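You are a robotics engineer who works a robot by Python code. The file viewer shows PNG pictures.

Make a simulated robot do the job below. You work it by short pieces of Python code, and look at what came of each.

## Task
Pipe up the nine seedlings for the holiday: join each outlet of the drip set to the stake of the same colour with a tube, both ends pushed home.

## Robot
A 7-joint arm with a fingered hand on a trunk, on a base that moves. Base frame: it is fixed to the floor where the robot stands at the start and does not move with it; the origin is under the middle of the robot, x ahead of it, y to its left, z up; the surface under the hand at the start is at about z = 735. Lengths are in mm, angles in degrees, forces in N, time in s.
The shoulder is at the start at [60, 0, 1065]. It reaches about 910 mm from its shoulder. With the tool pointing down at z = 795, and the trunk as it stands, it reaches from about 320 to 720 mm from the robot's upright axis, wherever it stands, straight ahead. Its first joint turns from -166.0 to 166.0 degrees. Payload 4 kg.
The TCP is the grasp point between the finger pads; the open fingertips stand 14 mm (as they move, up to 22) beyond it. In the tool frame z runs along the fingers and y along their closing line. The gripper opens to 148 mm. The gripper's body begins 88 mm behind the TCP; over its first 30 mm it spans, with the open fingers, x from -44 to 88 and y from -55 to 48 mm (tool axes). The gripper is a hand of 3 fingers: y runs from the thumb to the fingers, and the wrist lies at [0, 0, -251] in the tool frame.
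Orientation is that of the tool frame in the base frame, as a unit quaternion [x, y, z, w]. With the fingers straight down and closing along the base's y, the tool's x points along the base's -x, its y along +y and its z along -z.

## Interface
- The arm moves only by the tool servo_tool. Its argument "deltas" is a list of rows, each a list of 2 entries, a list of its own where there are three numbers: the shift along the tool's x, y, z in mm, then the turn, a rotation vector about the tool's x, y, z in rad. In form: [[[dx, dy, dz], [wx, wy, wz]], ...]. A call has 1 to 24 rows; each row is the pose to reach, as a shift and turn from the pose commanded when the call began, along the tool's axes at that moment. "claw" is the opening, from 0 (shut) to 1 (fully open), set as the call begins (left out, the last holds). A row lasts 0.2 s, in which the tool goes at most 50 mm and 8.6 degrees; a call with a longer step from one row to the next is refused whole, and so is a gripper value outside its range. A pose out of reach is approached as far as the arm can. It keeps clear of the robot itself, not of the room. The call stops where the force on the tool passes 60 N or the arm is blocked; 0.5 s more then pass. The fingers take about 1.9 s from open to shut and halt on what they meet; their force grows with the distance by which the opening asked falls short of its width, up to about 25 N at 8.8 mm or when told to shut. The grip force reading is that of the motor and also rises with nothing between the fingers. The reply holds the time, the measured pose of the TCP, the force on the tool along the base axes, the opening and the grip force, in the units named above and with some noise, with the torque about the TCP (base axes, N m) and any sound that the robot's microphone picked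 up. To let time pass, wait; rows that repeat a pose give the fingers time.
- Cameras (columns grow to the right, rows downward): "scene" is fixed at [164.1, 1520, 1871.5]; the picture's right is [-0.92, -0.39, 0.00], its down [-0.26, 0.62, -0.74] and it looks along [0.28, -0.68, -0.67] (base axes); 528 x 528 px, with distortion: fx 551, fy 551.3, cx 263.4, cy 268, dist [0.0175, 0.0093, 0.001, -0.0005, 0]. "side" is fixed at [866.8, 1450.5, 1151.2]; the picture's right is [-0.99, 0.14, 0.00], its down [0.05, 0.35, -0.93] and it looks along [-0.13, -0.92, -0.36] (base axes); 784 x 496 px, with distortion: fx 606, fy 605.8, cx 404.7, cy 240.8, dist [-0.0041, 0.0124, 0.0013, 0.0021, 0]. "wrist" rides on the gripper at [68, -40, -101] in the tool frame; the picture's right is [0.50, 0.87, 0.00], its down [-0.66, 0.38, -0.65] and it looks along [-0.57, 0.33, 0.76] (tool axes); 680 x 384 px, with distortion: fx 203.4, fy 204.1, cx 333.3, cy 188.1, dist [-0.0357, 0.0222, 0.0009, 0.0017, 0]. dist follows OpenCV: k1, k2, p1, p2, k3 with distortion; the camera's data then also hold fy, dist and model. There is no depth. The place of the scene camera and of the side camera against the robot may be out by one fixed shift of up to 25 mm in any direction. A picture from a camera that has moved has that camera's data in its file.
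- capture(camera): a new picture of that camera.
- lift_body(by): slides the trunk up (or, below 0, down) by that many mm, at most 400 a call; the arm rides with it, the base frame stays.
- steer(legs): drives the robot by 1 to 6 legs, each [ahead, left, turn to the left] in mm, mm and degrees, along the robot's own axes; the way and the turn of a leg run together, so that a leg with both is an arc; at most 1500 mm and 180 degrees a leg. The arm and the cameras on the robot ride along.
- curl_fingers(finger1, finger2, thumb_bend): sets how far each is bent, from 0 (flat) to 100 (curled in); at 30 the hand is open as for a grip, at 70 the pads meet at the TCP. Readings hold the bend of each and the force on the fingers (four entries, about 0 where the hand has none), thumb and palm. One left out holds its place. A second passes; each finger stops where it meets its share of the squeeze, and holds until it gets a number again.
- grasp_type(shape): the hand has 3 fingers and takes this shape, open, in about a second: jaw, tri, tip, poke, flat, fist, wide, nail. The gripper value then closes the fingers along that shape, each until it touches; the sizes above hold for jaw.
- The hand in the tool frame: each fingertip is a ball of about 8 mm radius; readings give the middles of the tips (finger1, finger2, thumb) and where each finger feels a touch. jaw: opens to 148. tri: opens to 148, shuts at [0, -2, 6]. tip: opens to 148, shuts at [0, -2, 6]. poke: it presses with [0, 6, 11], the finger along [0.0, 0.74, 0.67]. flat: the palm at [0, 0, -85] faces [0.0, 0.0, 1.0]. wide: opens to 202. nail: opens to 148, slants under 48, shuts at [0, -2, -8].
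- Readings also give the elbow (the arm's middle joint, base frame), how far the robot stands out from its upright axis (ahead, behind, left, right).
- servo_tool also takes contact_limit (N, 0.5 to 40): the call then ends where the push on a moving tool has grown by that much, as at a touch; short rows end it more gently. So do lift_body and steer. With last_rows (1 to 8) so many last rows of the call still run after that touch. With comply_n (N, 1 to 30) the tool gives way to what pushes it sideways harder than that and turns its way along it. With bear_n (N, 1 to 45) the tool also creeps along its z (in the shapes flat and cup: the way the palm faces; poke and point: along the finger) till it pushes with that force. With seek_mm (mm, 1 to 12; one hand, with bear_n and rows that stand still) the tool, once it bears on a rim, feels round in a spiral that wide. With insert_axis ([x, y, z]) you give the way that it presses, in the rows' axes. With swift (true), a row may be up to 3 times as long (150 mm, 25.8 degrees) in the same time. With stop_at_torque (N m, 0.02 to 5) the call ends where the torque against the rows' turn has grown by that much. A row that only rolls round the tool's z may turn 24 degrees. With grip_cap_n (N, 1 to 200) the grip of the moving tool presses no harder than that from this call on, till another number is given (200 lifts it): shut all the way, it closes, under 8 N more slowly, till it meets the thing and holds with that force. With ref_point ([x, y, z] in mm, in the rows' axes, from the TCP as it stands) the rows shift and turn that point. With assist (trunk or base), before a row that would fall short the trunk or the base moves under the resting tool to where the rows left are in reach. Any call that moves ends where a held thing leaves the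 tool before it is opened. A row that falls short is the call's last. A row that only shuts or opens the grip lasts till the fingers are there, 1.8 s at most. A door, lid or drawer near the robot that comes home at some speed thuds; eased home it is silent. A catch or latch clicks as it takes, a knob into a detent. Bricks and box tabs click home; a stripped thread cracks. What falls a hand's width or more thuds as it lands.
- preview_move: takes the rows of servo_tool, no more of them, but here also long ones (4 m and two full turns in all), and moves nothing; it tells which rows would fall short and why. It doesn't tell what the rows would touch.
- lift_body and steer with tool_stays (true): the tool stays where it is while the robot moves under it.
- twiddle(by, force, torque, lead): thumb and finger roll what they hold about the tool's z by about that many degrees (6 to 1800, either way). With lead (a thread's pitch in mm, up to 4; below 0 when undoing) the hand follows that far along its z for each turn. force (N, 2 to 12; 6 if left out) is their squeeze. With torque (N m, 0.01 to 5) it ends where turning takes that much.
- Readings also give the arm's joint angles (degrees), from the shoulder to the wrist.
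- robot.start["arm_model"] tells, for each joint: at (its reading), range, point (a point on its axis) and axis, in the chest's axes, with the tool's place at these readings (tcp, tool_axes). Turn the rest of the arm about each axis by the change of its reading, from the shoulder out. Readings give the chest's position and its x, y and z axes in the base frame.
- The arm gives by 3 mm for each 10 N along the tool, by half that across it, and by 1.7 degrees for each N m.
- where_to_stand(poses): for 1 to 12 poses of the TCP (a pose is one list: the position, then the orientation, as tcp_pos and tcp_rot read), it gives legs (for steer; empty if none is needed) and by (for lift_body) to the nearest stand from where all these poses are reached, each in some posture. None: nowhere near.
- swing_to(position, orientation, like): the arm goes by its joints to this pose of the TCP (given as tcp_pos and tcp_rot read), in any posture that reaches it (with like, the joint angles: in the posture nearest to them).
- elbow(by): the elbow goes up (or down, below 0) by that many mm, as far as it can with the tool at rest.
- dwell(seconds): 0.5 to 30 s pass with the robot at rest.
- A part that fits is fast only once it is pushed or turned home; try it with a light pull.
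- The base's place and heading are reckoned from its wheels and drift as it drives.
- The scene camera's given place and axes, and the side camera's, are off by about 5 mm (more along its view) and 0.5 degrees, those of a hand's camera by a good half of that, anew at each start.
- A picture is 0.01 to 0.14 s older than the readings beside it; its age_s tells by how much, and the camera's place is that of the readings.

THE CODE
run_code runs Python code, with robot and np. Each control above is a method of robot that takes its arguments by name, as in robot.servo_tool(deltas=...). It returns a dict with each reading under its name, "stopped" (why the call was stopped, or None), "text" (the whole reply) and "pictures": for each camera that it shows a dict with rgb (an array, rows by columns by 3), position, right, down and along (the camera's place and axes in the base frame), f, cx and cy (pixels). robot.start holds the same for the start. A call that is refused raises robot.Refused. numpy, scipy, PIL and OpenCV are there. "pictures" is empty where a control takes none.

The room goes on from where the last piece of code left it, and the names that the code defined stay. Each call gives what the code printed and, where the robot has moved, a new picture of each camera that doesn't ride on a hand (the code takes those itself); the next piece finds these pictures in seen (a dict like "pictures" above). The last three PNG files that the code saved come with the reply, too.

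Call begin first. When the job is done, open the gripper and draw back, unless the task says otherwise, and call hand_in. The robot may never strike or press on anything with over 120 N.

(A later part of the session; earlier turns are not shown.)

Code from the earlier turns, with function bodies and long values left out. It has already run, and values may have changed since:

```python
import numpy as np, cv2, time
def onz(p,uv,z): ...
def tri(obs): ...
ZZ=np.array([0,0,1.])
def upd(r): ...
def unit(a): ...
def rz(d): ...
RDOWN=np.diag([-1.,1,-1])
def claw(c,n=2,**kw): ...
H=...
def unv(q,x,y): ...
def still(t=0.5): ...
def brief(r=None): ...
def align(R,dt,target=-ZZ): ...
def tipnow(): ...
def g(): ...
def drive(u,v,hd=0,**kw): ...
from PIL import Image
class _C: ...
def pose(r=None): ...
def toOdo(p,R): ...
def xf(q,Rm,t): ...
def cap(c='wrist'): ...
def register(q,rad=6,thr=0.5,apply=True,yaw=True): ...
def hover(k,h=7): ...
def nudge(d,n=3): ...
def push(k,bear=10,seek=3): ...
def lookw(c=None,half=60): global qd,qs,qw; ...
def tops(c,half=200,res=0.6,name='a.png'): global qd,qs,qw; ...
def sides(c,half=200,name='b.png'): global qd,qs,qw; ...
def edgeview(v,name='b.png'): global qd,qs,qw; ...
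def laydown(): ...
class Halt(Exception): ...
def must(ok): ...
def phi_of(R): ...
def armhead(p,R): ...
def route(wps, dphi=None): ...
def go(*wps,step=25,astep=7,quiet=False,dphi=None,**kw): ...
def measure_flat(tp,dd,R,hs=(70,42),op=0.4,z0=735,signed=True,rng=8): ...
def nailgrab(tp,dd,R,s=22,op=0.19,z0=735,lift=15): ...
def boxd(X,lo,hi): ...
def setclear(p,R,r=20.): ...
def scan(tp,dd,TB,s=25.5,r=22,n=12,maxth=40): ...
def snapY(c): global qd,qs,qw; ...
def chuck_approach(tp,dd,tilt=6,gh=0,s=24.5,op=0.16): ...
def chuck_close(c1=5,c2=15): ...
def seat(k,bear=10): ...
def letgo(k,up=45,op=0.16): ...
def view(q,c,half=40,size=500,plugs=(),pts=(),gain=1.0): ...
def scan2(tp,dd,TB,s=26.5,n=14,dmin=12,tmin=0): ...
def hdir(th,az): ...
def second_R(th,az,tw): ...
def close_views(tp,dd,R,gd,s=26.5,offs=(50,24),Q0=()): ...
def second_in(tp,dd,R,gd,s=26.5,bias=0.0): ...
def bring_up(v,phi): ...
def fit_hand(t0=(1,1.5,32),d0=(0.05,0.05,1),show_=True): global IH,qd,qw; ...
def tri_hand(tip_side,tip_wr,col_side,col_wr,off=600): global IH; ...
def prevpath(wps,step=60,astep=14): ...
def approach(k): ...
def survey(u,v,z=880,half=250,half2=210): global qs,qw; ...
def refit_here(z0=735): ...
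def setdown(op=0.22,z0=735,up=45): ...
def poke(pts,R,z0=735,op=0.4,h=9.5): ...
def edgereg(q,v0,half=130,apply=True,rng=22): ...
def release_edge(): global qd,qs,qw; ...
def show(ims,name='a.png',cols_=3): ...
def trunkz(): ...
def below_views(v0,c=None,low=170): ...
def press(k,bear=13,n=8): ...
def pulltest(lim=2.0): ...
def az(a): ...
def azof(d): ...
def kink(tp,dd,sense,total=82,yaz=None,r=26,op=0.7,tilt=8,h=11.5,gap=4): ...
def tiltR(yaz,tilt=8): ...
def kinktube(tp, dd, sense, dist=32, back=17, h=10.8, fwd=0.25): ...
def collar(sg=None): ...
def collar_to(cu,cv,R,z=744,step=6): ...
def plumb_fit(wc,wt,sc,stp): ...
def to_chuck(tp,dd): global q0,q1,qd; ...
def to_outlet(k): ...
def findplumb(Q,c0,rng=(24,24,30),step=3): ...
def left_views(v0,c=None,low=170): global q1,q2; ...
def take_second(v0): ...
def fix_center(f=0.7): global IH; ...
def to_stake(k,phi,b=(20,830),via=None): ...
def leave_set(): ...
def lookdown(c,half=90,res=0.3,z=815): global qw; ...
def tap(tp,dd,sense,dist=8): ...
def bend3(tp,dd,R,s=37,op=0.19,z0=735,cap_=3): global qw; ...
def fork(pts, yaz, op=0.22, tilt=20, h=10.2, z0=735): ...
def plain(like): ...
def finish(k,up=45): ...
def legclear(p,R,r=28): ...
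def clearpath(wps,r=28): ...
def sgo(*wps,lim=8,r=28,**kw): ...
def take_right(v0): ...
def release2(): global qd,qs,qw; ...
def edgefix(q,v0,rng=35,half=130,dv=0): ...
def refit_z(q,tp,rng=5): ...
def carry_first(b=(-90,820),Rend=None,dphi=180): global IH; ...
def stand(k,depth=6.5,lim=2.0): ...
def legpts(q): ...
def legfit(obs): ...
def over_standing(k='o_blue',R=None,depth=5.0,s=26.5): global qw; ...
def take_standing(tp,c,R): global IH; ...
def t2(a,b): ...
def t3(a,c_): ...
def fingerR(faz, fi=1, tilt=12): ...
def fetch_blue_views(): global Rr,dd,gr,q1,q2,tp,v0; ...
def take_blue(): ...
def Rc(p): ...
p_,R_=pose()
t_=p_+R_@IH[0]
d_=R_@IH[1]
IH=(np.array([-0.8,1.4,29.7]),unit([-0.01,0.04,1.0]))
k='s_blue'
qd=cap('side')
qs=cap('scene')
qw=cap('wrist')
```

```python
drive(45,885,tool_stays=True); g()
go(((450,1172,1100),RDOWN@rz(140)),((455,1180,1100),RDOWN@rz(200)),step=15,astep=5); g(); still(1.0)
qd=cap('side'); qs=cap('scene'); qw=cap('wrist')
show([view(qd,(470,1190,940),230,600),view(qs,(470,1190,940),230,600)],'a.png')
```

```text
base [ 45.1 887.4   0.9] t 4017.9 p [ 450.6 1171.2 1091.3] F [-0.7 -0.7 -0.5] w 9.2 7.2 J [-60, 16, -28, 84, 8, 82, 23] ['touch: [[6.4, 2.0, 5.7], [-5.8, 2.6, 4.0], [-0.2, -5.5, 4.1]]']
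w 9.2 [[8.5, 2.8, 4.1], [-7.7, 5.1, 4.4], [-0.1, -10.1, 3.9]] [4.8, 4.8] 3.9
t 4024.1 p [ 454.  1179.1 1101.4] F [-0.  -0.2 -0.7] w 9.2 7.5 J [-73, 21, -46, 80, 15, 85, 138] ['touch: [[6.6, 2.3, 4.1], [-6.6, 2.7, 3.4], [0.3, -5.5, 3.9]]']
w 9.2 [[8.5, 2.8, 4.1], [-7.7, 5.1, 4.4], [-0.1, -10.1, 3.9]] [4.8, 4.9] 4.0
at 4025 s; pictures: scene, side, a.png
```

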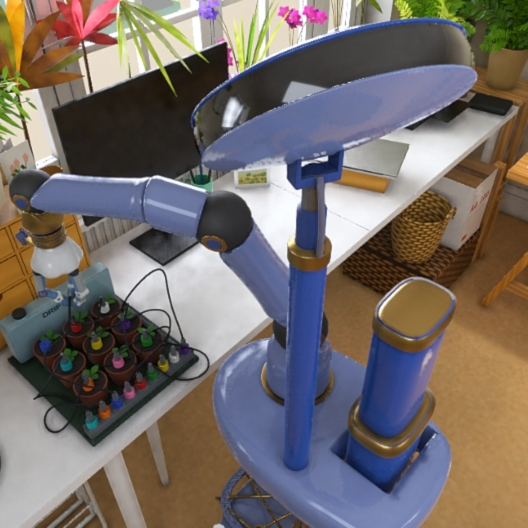

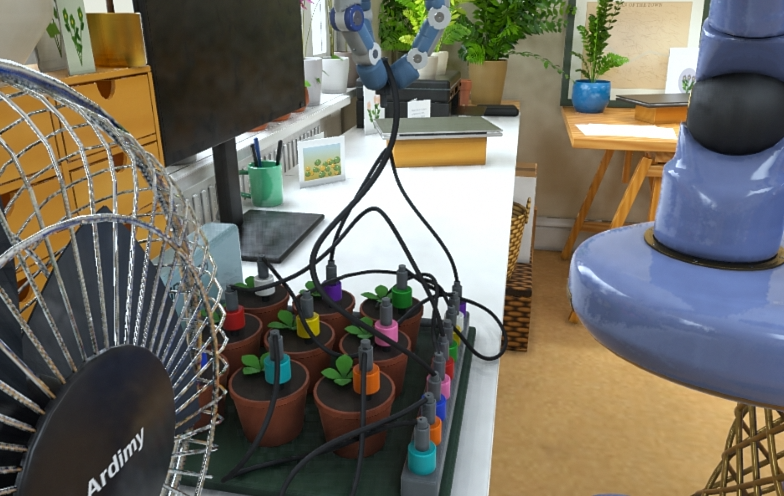

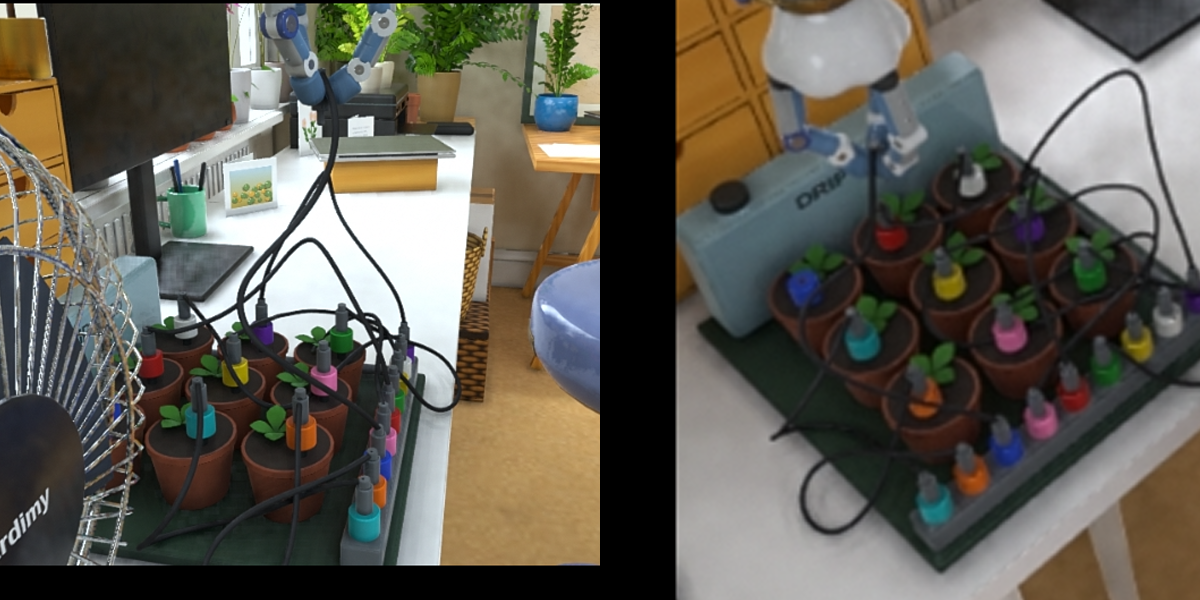

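```python
R9=align(RDOWN@rz(195),IH[1])
go(((540,1195,1075),R9),(H[k]+np.array([-25,-5,150])-R9@IH[0],R9),step=10); g(); still(1.0)
qd=cap('side'); qs=cap('scene'); qw=cap('wrist')
show([view(qd,(520,1200,920),200,600),view(qs,(520,1200,920),200,600)],'a.png')
Image.fromarray(qw['rgb']).resize((1360,768)).save('b.png')
```

```text
t 4029.5 p [ 618.2 1197.7 1015.6] F [-0.   0.1  0. ] w 9.2 7.5 J [-45, 49, -38, 48, 29, 87, 124] ['touch: [[5.8, 3.2, 4.3], [-6.2, 2.9, 3.8], [-0.2, -5.7, 4.0]]']
w 9.2 [[8.5, 2.8, 4.1], [-7.7, 5.1, 4.4], [-0.1, -10.1, 3.9]] [4.8, 4.7] 4.0
at 4030 s; pictures: scene, side, a.png, b.png
```

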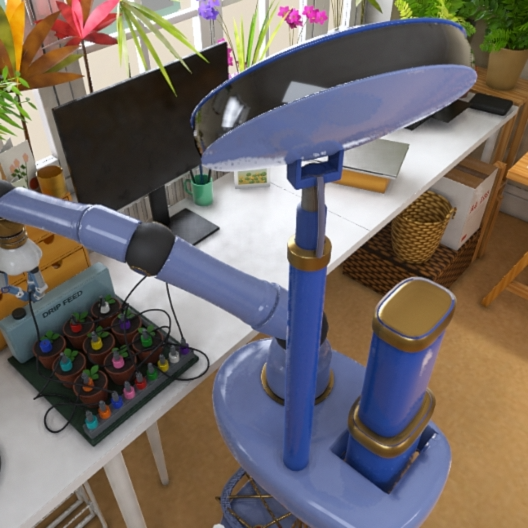

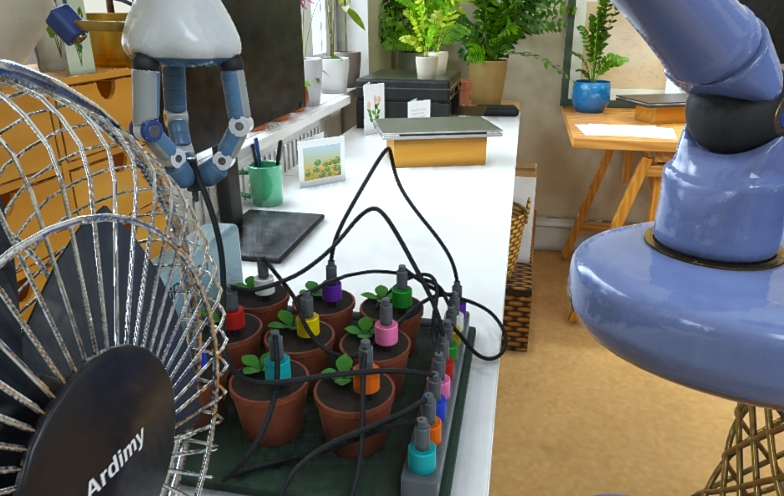

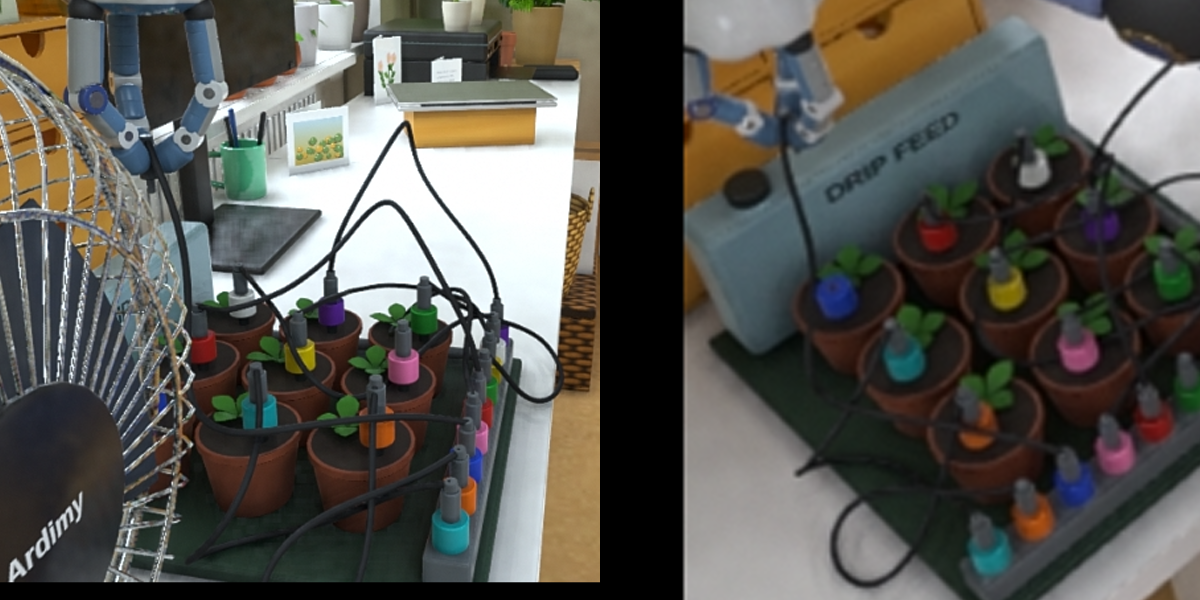

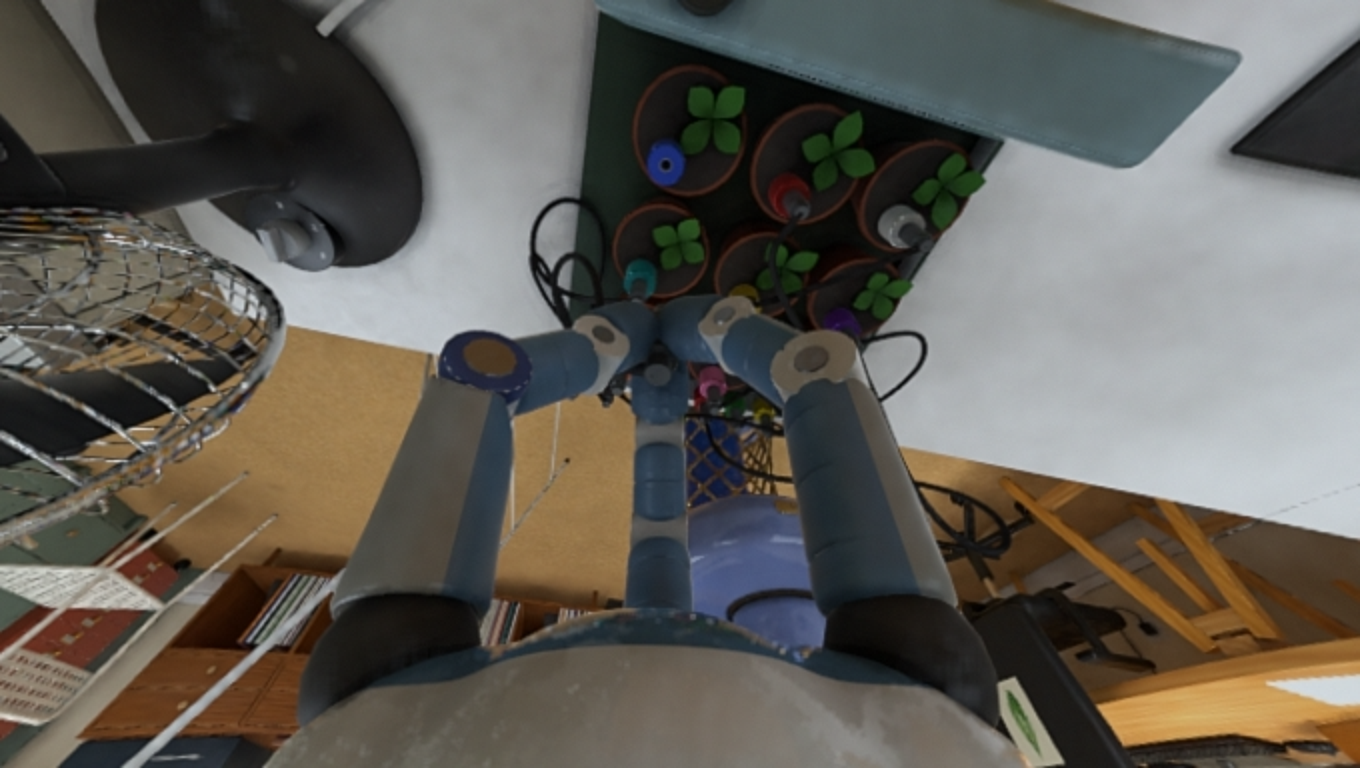

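```python
qw=register(qw,rad=12)
print('cam now',qw['position'],'cam at end',H[k]-ZZ*10-R9@IH[0]+R9@np.array([68,-40,-101.]))
# cap by triangulation
print('cap',tri([(qs,unv(qs,747-600,185)),(qw,np.array([706/2,-8/2]))]))
qs2=cap('scene'); im=view(qs2,(790,1100,880),220,800); Image.fromarray(im).save('a.png')
for px in [(93,264),(70,193),(0,218),(0,345)]:
    print(px,[onz(qs2,np.array(px,float),z).round(0).tolist() for z in (735,900,1000,1050)])
```

```text
reg [('s_blue', [3.2, -3.2])]
shift [ 3.2 -3.2] yaw 0.00 n 1
cam now [ 700.8 1208.5 1123.1] cam at end [ 717.2 1219.6  959.8]
cap (array([ 721.7, 1204.3,  895.6]), [array([ 0.6, -0.2]), array([-1.4, -1.1])])
(93, 264) [[918.0, 899.0, 735.0], [731.0, 985.0, 900.0], [617.0, 1037.0, 1000.0], [560.0, 1063.0, 1050.0]]
(70, 193) [[1315.0, 724.0, 735.0], [1069.0, 836.0, 900.0], [920.0, 903.0, 1000.0], [845.0, 937.0, 1050.0]]
(0, 218) [[1365.0, 969.0, 735.0], [1112.0, 1045.0, 900.0], [958.0, 1091.0, 1000.0], [881.0, 1113.0, 1050.0]]
(0, 345) [[828.0, 1255.0, 735.0], [654.0, 1288.0, 900.0], [548.0, 1308.0, 1000.0], [495.0, 1319.0, 1050.0]]
at 4030 s; pictures: a.png
```

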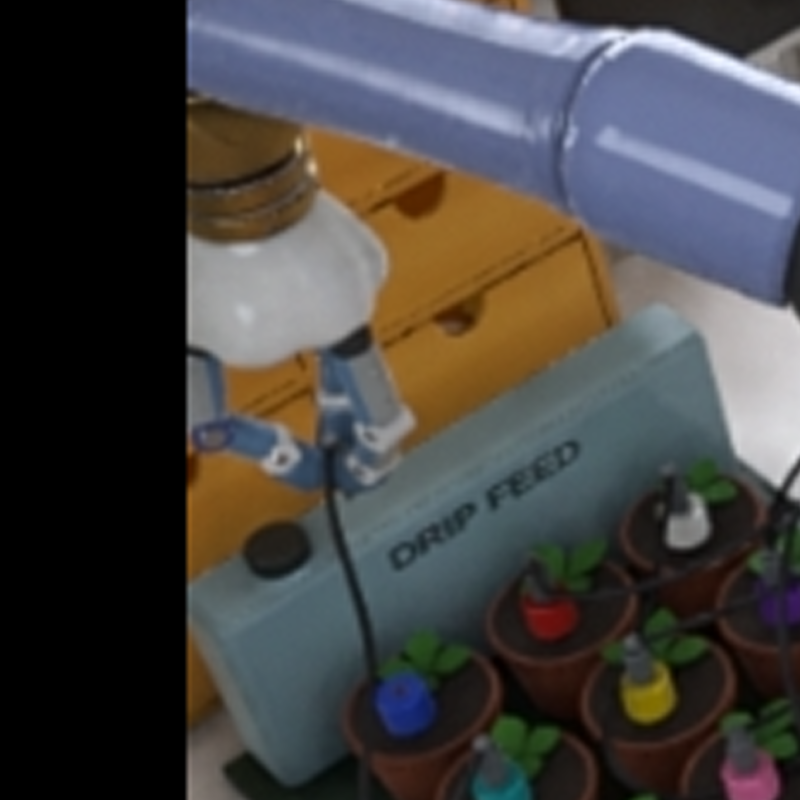

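```python
cf=onz(qs2,unv(qs2,192,724),735); print('chest front',cf)
assert cf[0]>775
go((H[k]+ZZ*70-R9@IH[0],R9),step=10); still(0.7)
q=register(cap('wrist'),rad=8)
approach(k)
```

```text
chest front [ 811.6 1261.4  735. ]
t 4032.7 p [ 644.4 1201.7  935.7] F [-0.1 -0.6 -0.2] w 9.2 7.0 J [-44, 56, -35, 50, 31, 80, 122] ['touch: [[6.3, 2.2, 3.9], [-5.5, 3.2, 3.9], [0.2, -6.2, 4.2]]']
reg [('s_blue', [-0.2, 0.2])]
shift [-0.2  0.2] yaw 0.00 n 1
reg [('s_blue', [-0.8, -0.2])]
shift [-0.8 -0.2] yaw 0.00 n 1
hover err [ 0.6 -0.9 -0.9]
w 9.2 [[8.5, 2.8, 4.1], [-7.7, 5.1, 4.4], [-0.1, -10.1, 3.9]] [4.7, 4.8] 3.9
at 4041 s; pictures: scene, side, a.png
```

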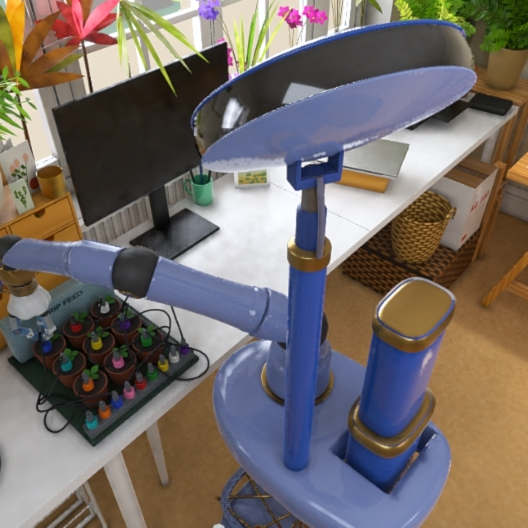

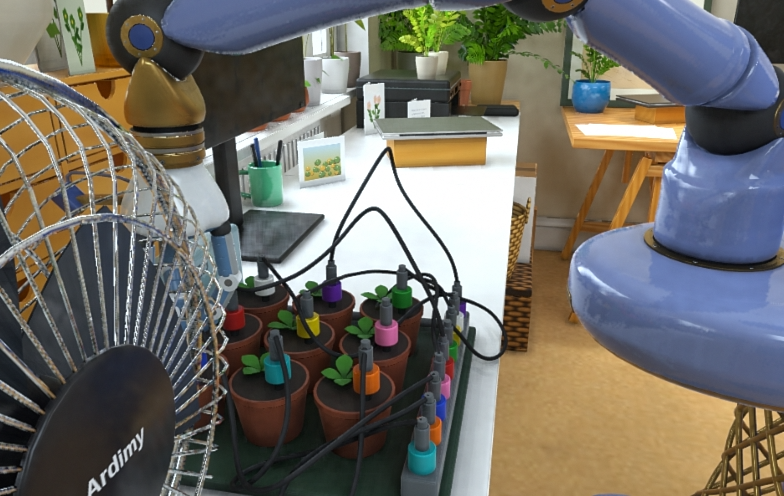

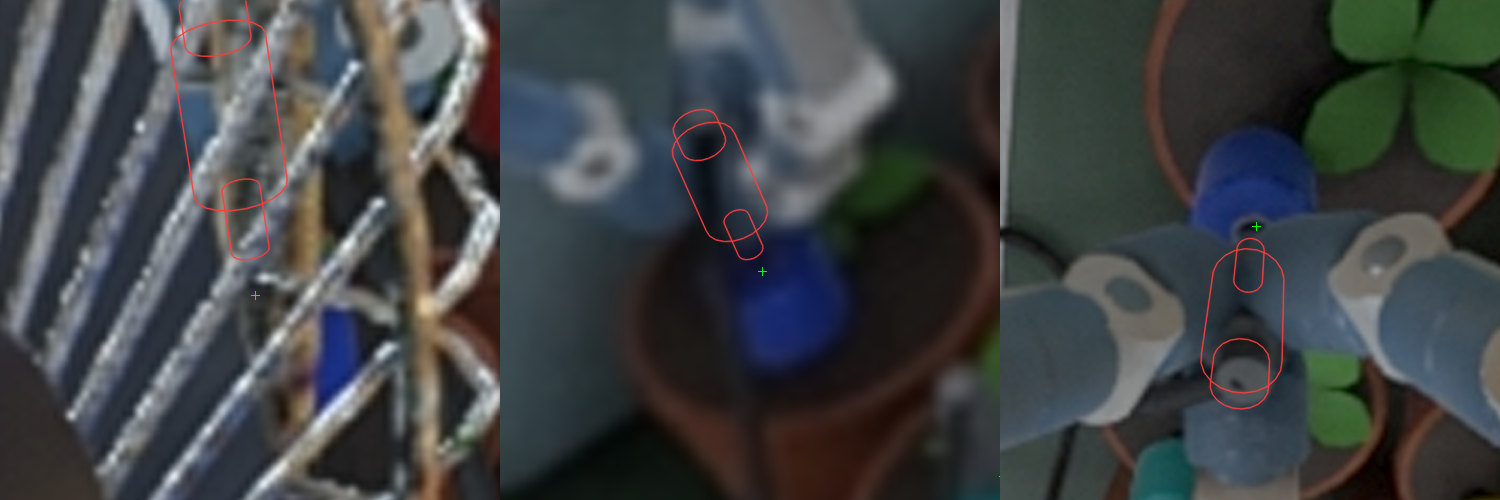

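```python
claw(0,n=3,grip_cap_n=14); g(); print(tipnow()-H[k])
finish(k,up=60)
```

```text
w 9.3 [[8.5, 2.8, 4.1], [-8.9, 4.5, 3.6], [-0.1, -7.8, 3.4]] [7.2, 7.0] 6.4
[-0.7  0.7  7.8]
touch: tip rel [-0.7 -1.4 -0.2] stopped in row 11: the force on the tool changed by as much as was asked; the commanded pose now lies on the row's line, as far along as the tool got [-1.9 -1.   0.8] None
w 8.2 [[8.5, 3.4, 4.0], [-8.3, 5.1, 3.8], [-0.1, -7.8, 3.4]] [10.7, 11.3] 9.3
seek: tip rel [-4.7 -0.2 -6.7]
t 4061.4 p [ 638.4 1202.2  859.9] F [-0.5 -0.1  5.7] w 8.0 13.5 J [-46, 59, -35, 58, 33, 70, 120] ['touch: [[7.3, 3.3, 9.8], [-4.8, 3.1, 5.8], [0.1, -6.4, 3.5]]', 'the tool went since the first touch: [-3.1, 0.4, -2.4]']
w 8.0 [[8.9, 2.7, 5.3], [-7.3, 4.1, 4.3], [-0.1, -7.8, 3.4]] [14.1, 10.1] 10.6
heard None
press: tip rel [-3.  -0.7 -7.3]
t 4063.3 p [ 640.  1201.7  859.3] F [ 5.9 -1.6 10. ] w 8.3 13.9 J [-46, 59, -35, 58, 33, 69, 120] ['touch: [[7.3, 2.0, 10.3], [-4.6, 2.7, 4.7], [0.5, -6.2, 3.7]]']
w 8.3 [[9.5, 2.2, 4.5], [-7.3, 5.0, 4.2], [-0.1, -7.8, 3.4]] [15.3, 10.9] 12.2
heard None
nudged [ 0.3 -0.3 -0.2]
press: tip rel [ -4.   -1.2 -10.4]
t 4065.8 p [ 639.1 1201.1  856.2] F [ 3.7 -0.2 12.7] w 8.2 13.6 J [-45, 60, -35, 58, 33, 69, 120] ['touch: [[7.7, 3.0, 9.4], [-5.9, 3.0, 6.3], [-0.7, -6.3, 3.3]]', 'heard: snap']
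w 8.2 [[9.5, 2.2, 4.5], [-7.4, 4.4, 4.7], [-0.1, -7.8, 3.4]] [15.0, 12.4] 13.6
heard snap
pull [(856.4, 11.6), (856.5, 9.8), (856.6, 7.4), (856.6, 5.3), (856.4, 3.1), (856.5, 1.6), (856.8, -0.9), (856.8, -0.3), (856.8, -0.7), (857.7, -2.6)] None
at 4077 s; pictures: scene, side, a.png
```

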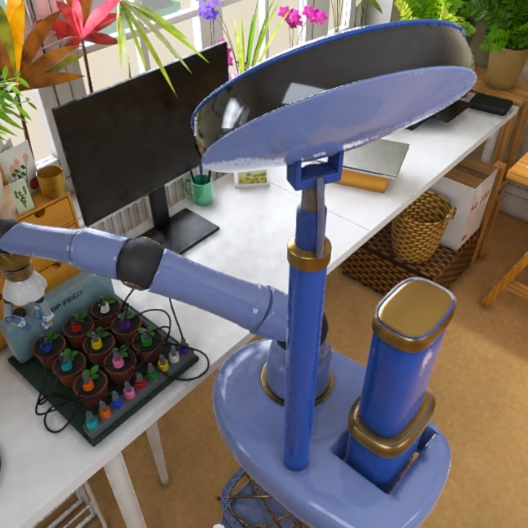

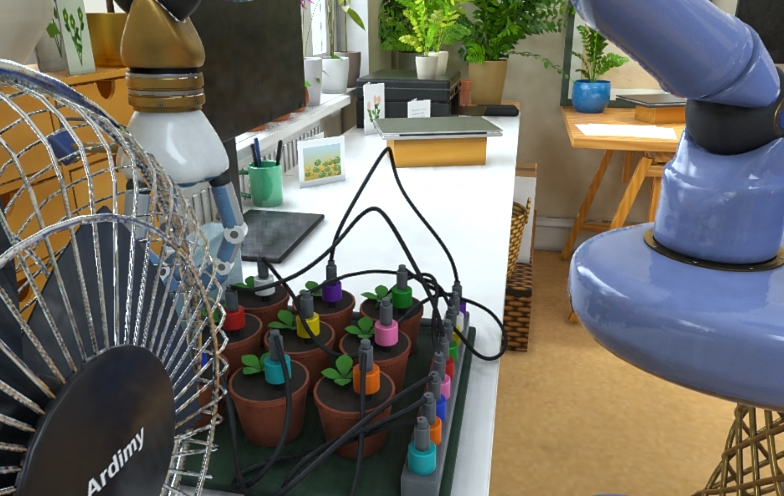

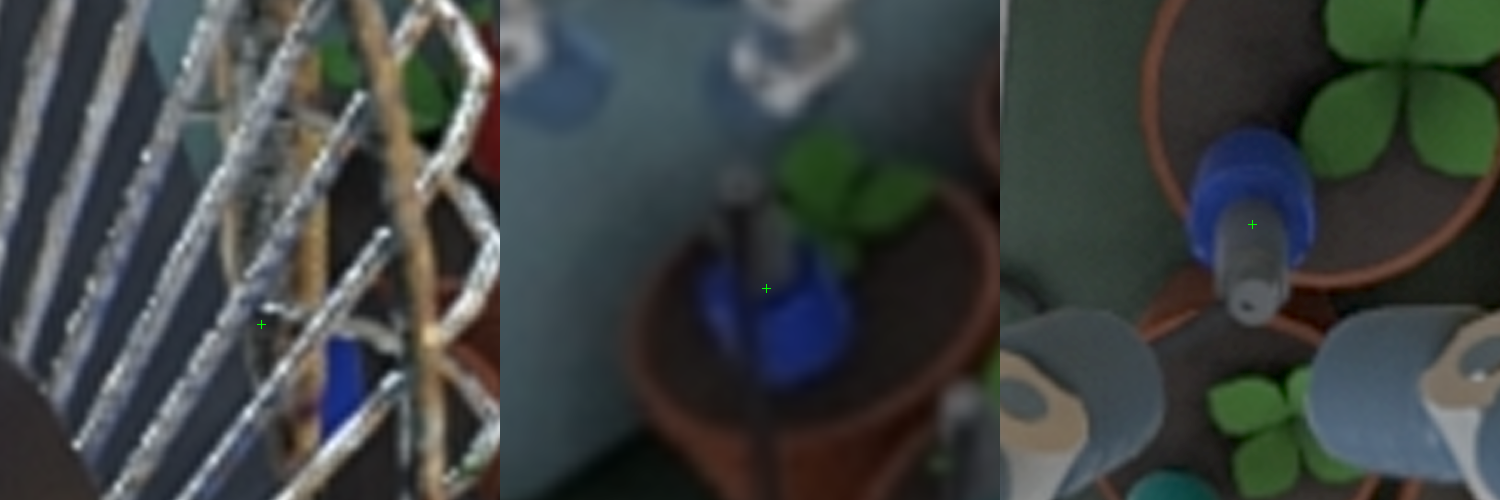

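```python
p_,R_=pose()
go(((p_[0]-15,p_[1],1000),R_),step=15,quiet=True); claw(0.6,n=3); still(0.6)
V=[cap('wrist')]
go(((540,1190,1045),RDOWN@rz(150)),step=15,quiet=True); still(0.6); V.append(cap('wrist'))
go(((470,1150,1070),RDOWN@rz(90)),step=15,quiet=True); still(0.6); V.append(cap('wrist'))
go(((440,1110,1080),RDOWN@rz(30)),step=15); still(0.6); V.append(cap('wrist'))
for i,nm in ((0,'a.png'),(1,'b.png'),(3,'c.png')):
    Image.fromarray(V[i]['rgb']).resize((1530,864),Image.LANCZOS).save(nm)
```

```text
t 4088.6 p [ 440.8 1108.2 1079.8] F [ 0.1 -0.6  0.6] w 88.8 0.1 J [-46, 8, -15, 96, 2, 77, -28] []
at 4089 s; pictures: scene, side, a.png, b.png, c.png
```

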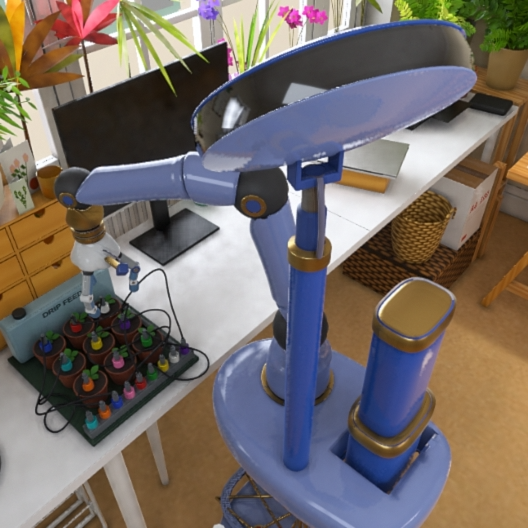

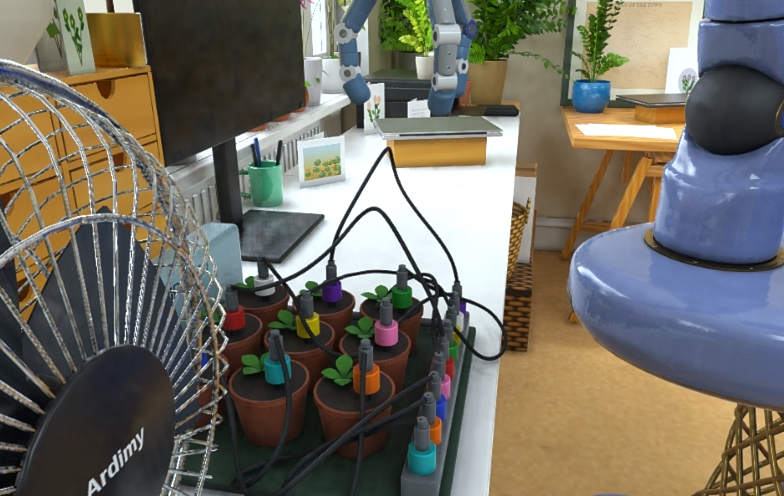

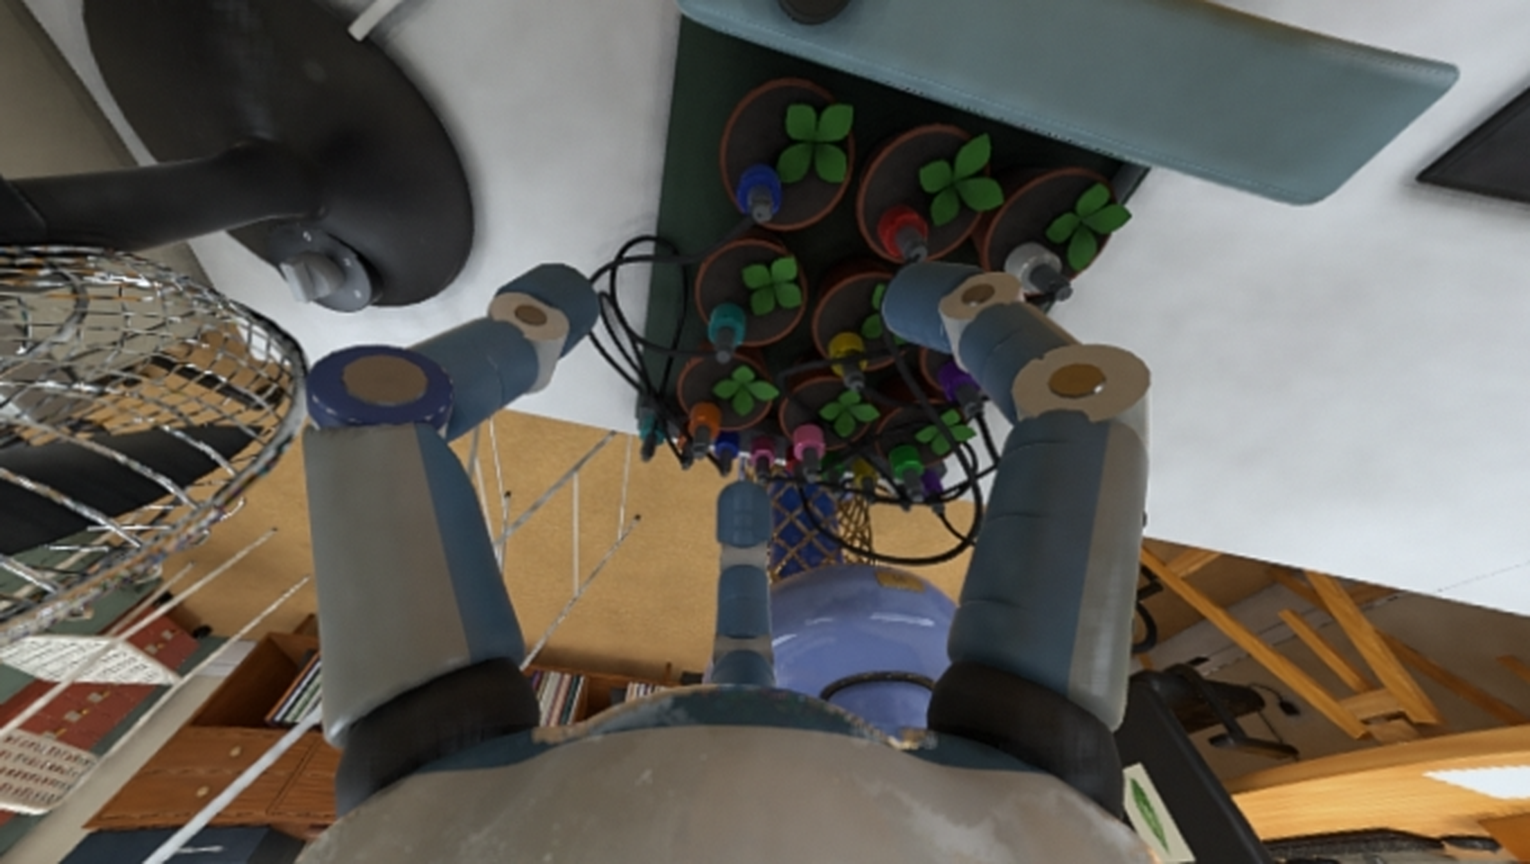

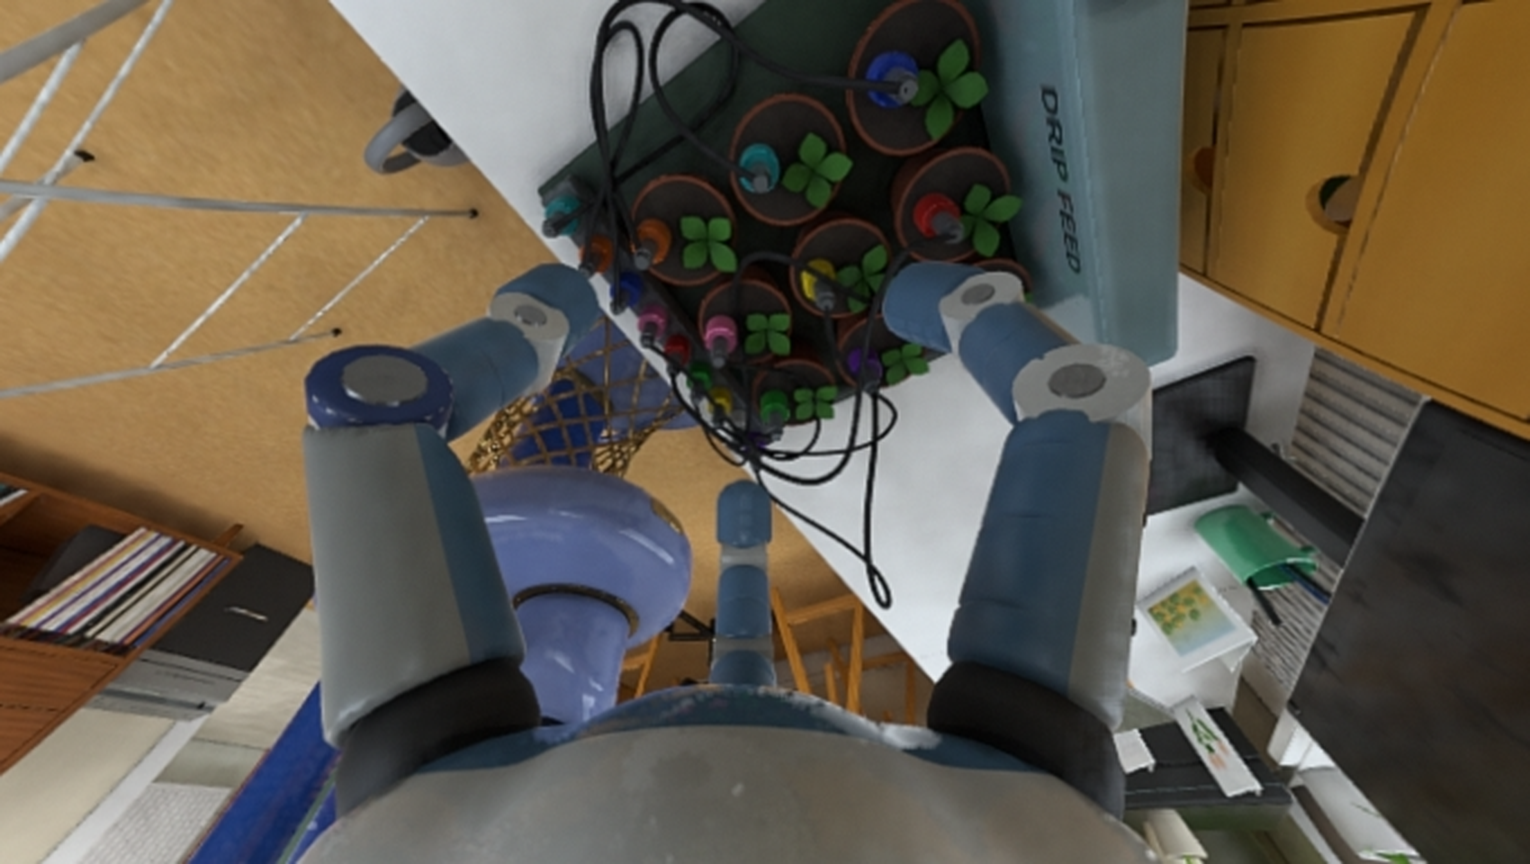

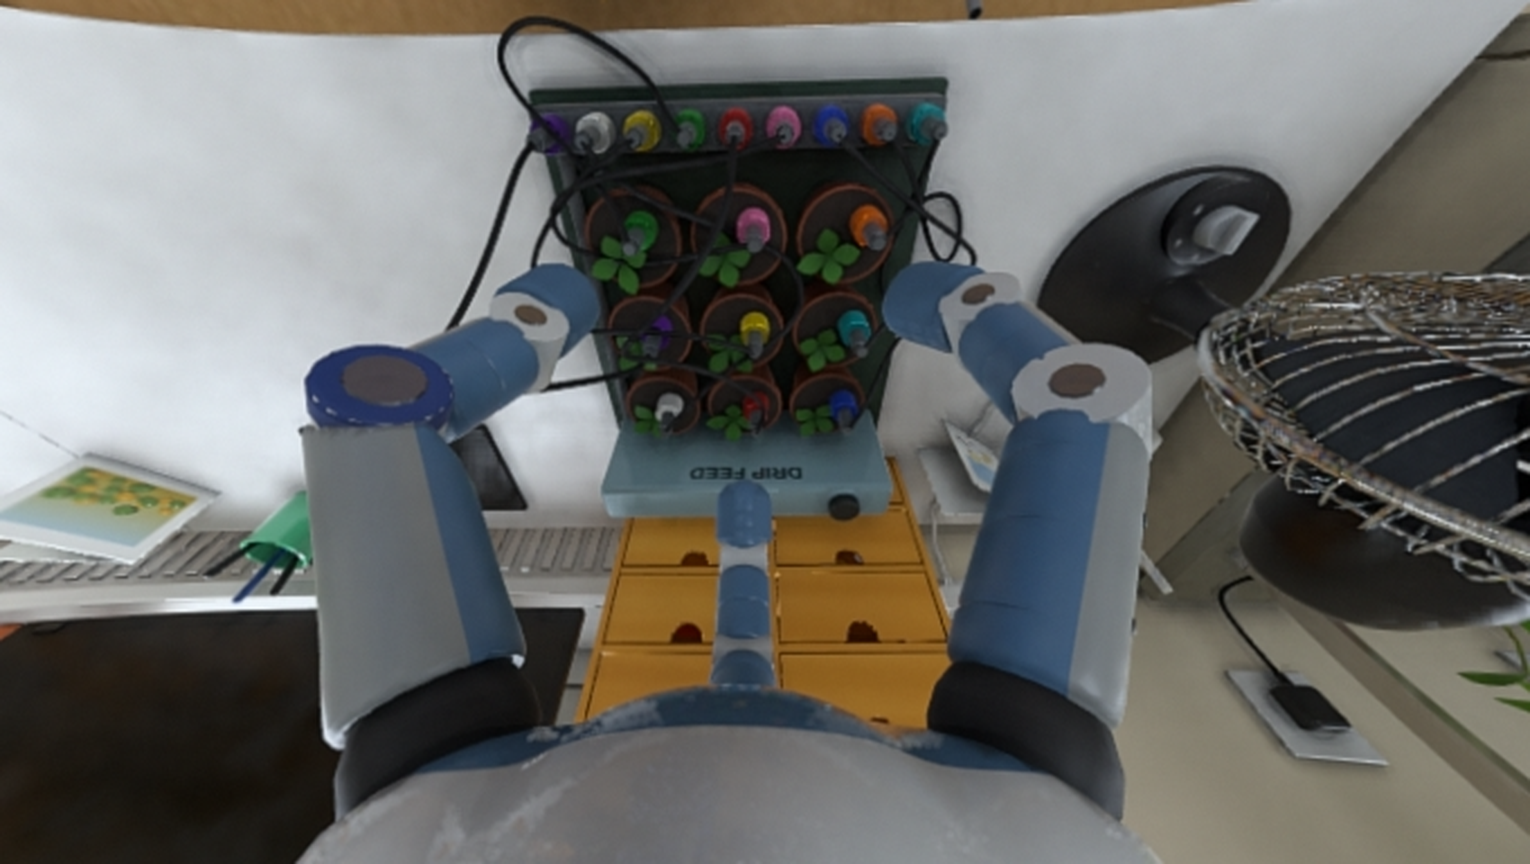

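```python
claw(1.0,n=3)
go(((400,1080,1080),RDOWN@rz(30)),step=15,quiet=True)
drive(-90,850)
go(((255,1100,1040),RDOWN@rz(30)),((265,1100,905),RDOWN@rz(30)),step=15); still(0.8)
qw=cap('wrist'); qd=cap('side'); qs=cap('scene')
Image.fromarray(qw['rgb']).resize((1530,864),Image.LANCZOS).save('a.png')
Image.fromarray(cv2.rotate(view(qw,(440,1100,810),170,1100,gain=1.3),cv2.ROTATE_180)).save('b.png')
Image.fromarray(view(qd,(520,1120,830),170,1100,gain=1.2)).save('c.png')
```

```text
base [-92.9 849.3   1.1] t 4093.5 p [ 260.9 1046.1 1078.2] F [-0.1 -0.1  0.1] w 147.6 0.1 J [-47, -2, -14, 106, 0, 75, -26] []
t 4097.0 p [ 265.1 1099.4  904.1] F [-0.3 -0.3  0.3] w 147.6 0.1 J [-47, 16, -9, 118, 3, 46, -23] []
at 4098 s; pictures: scene, side, a.png, b.png, c.png
```

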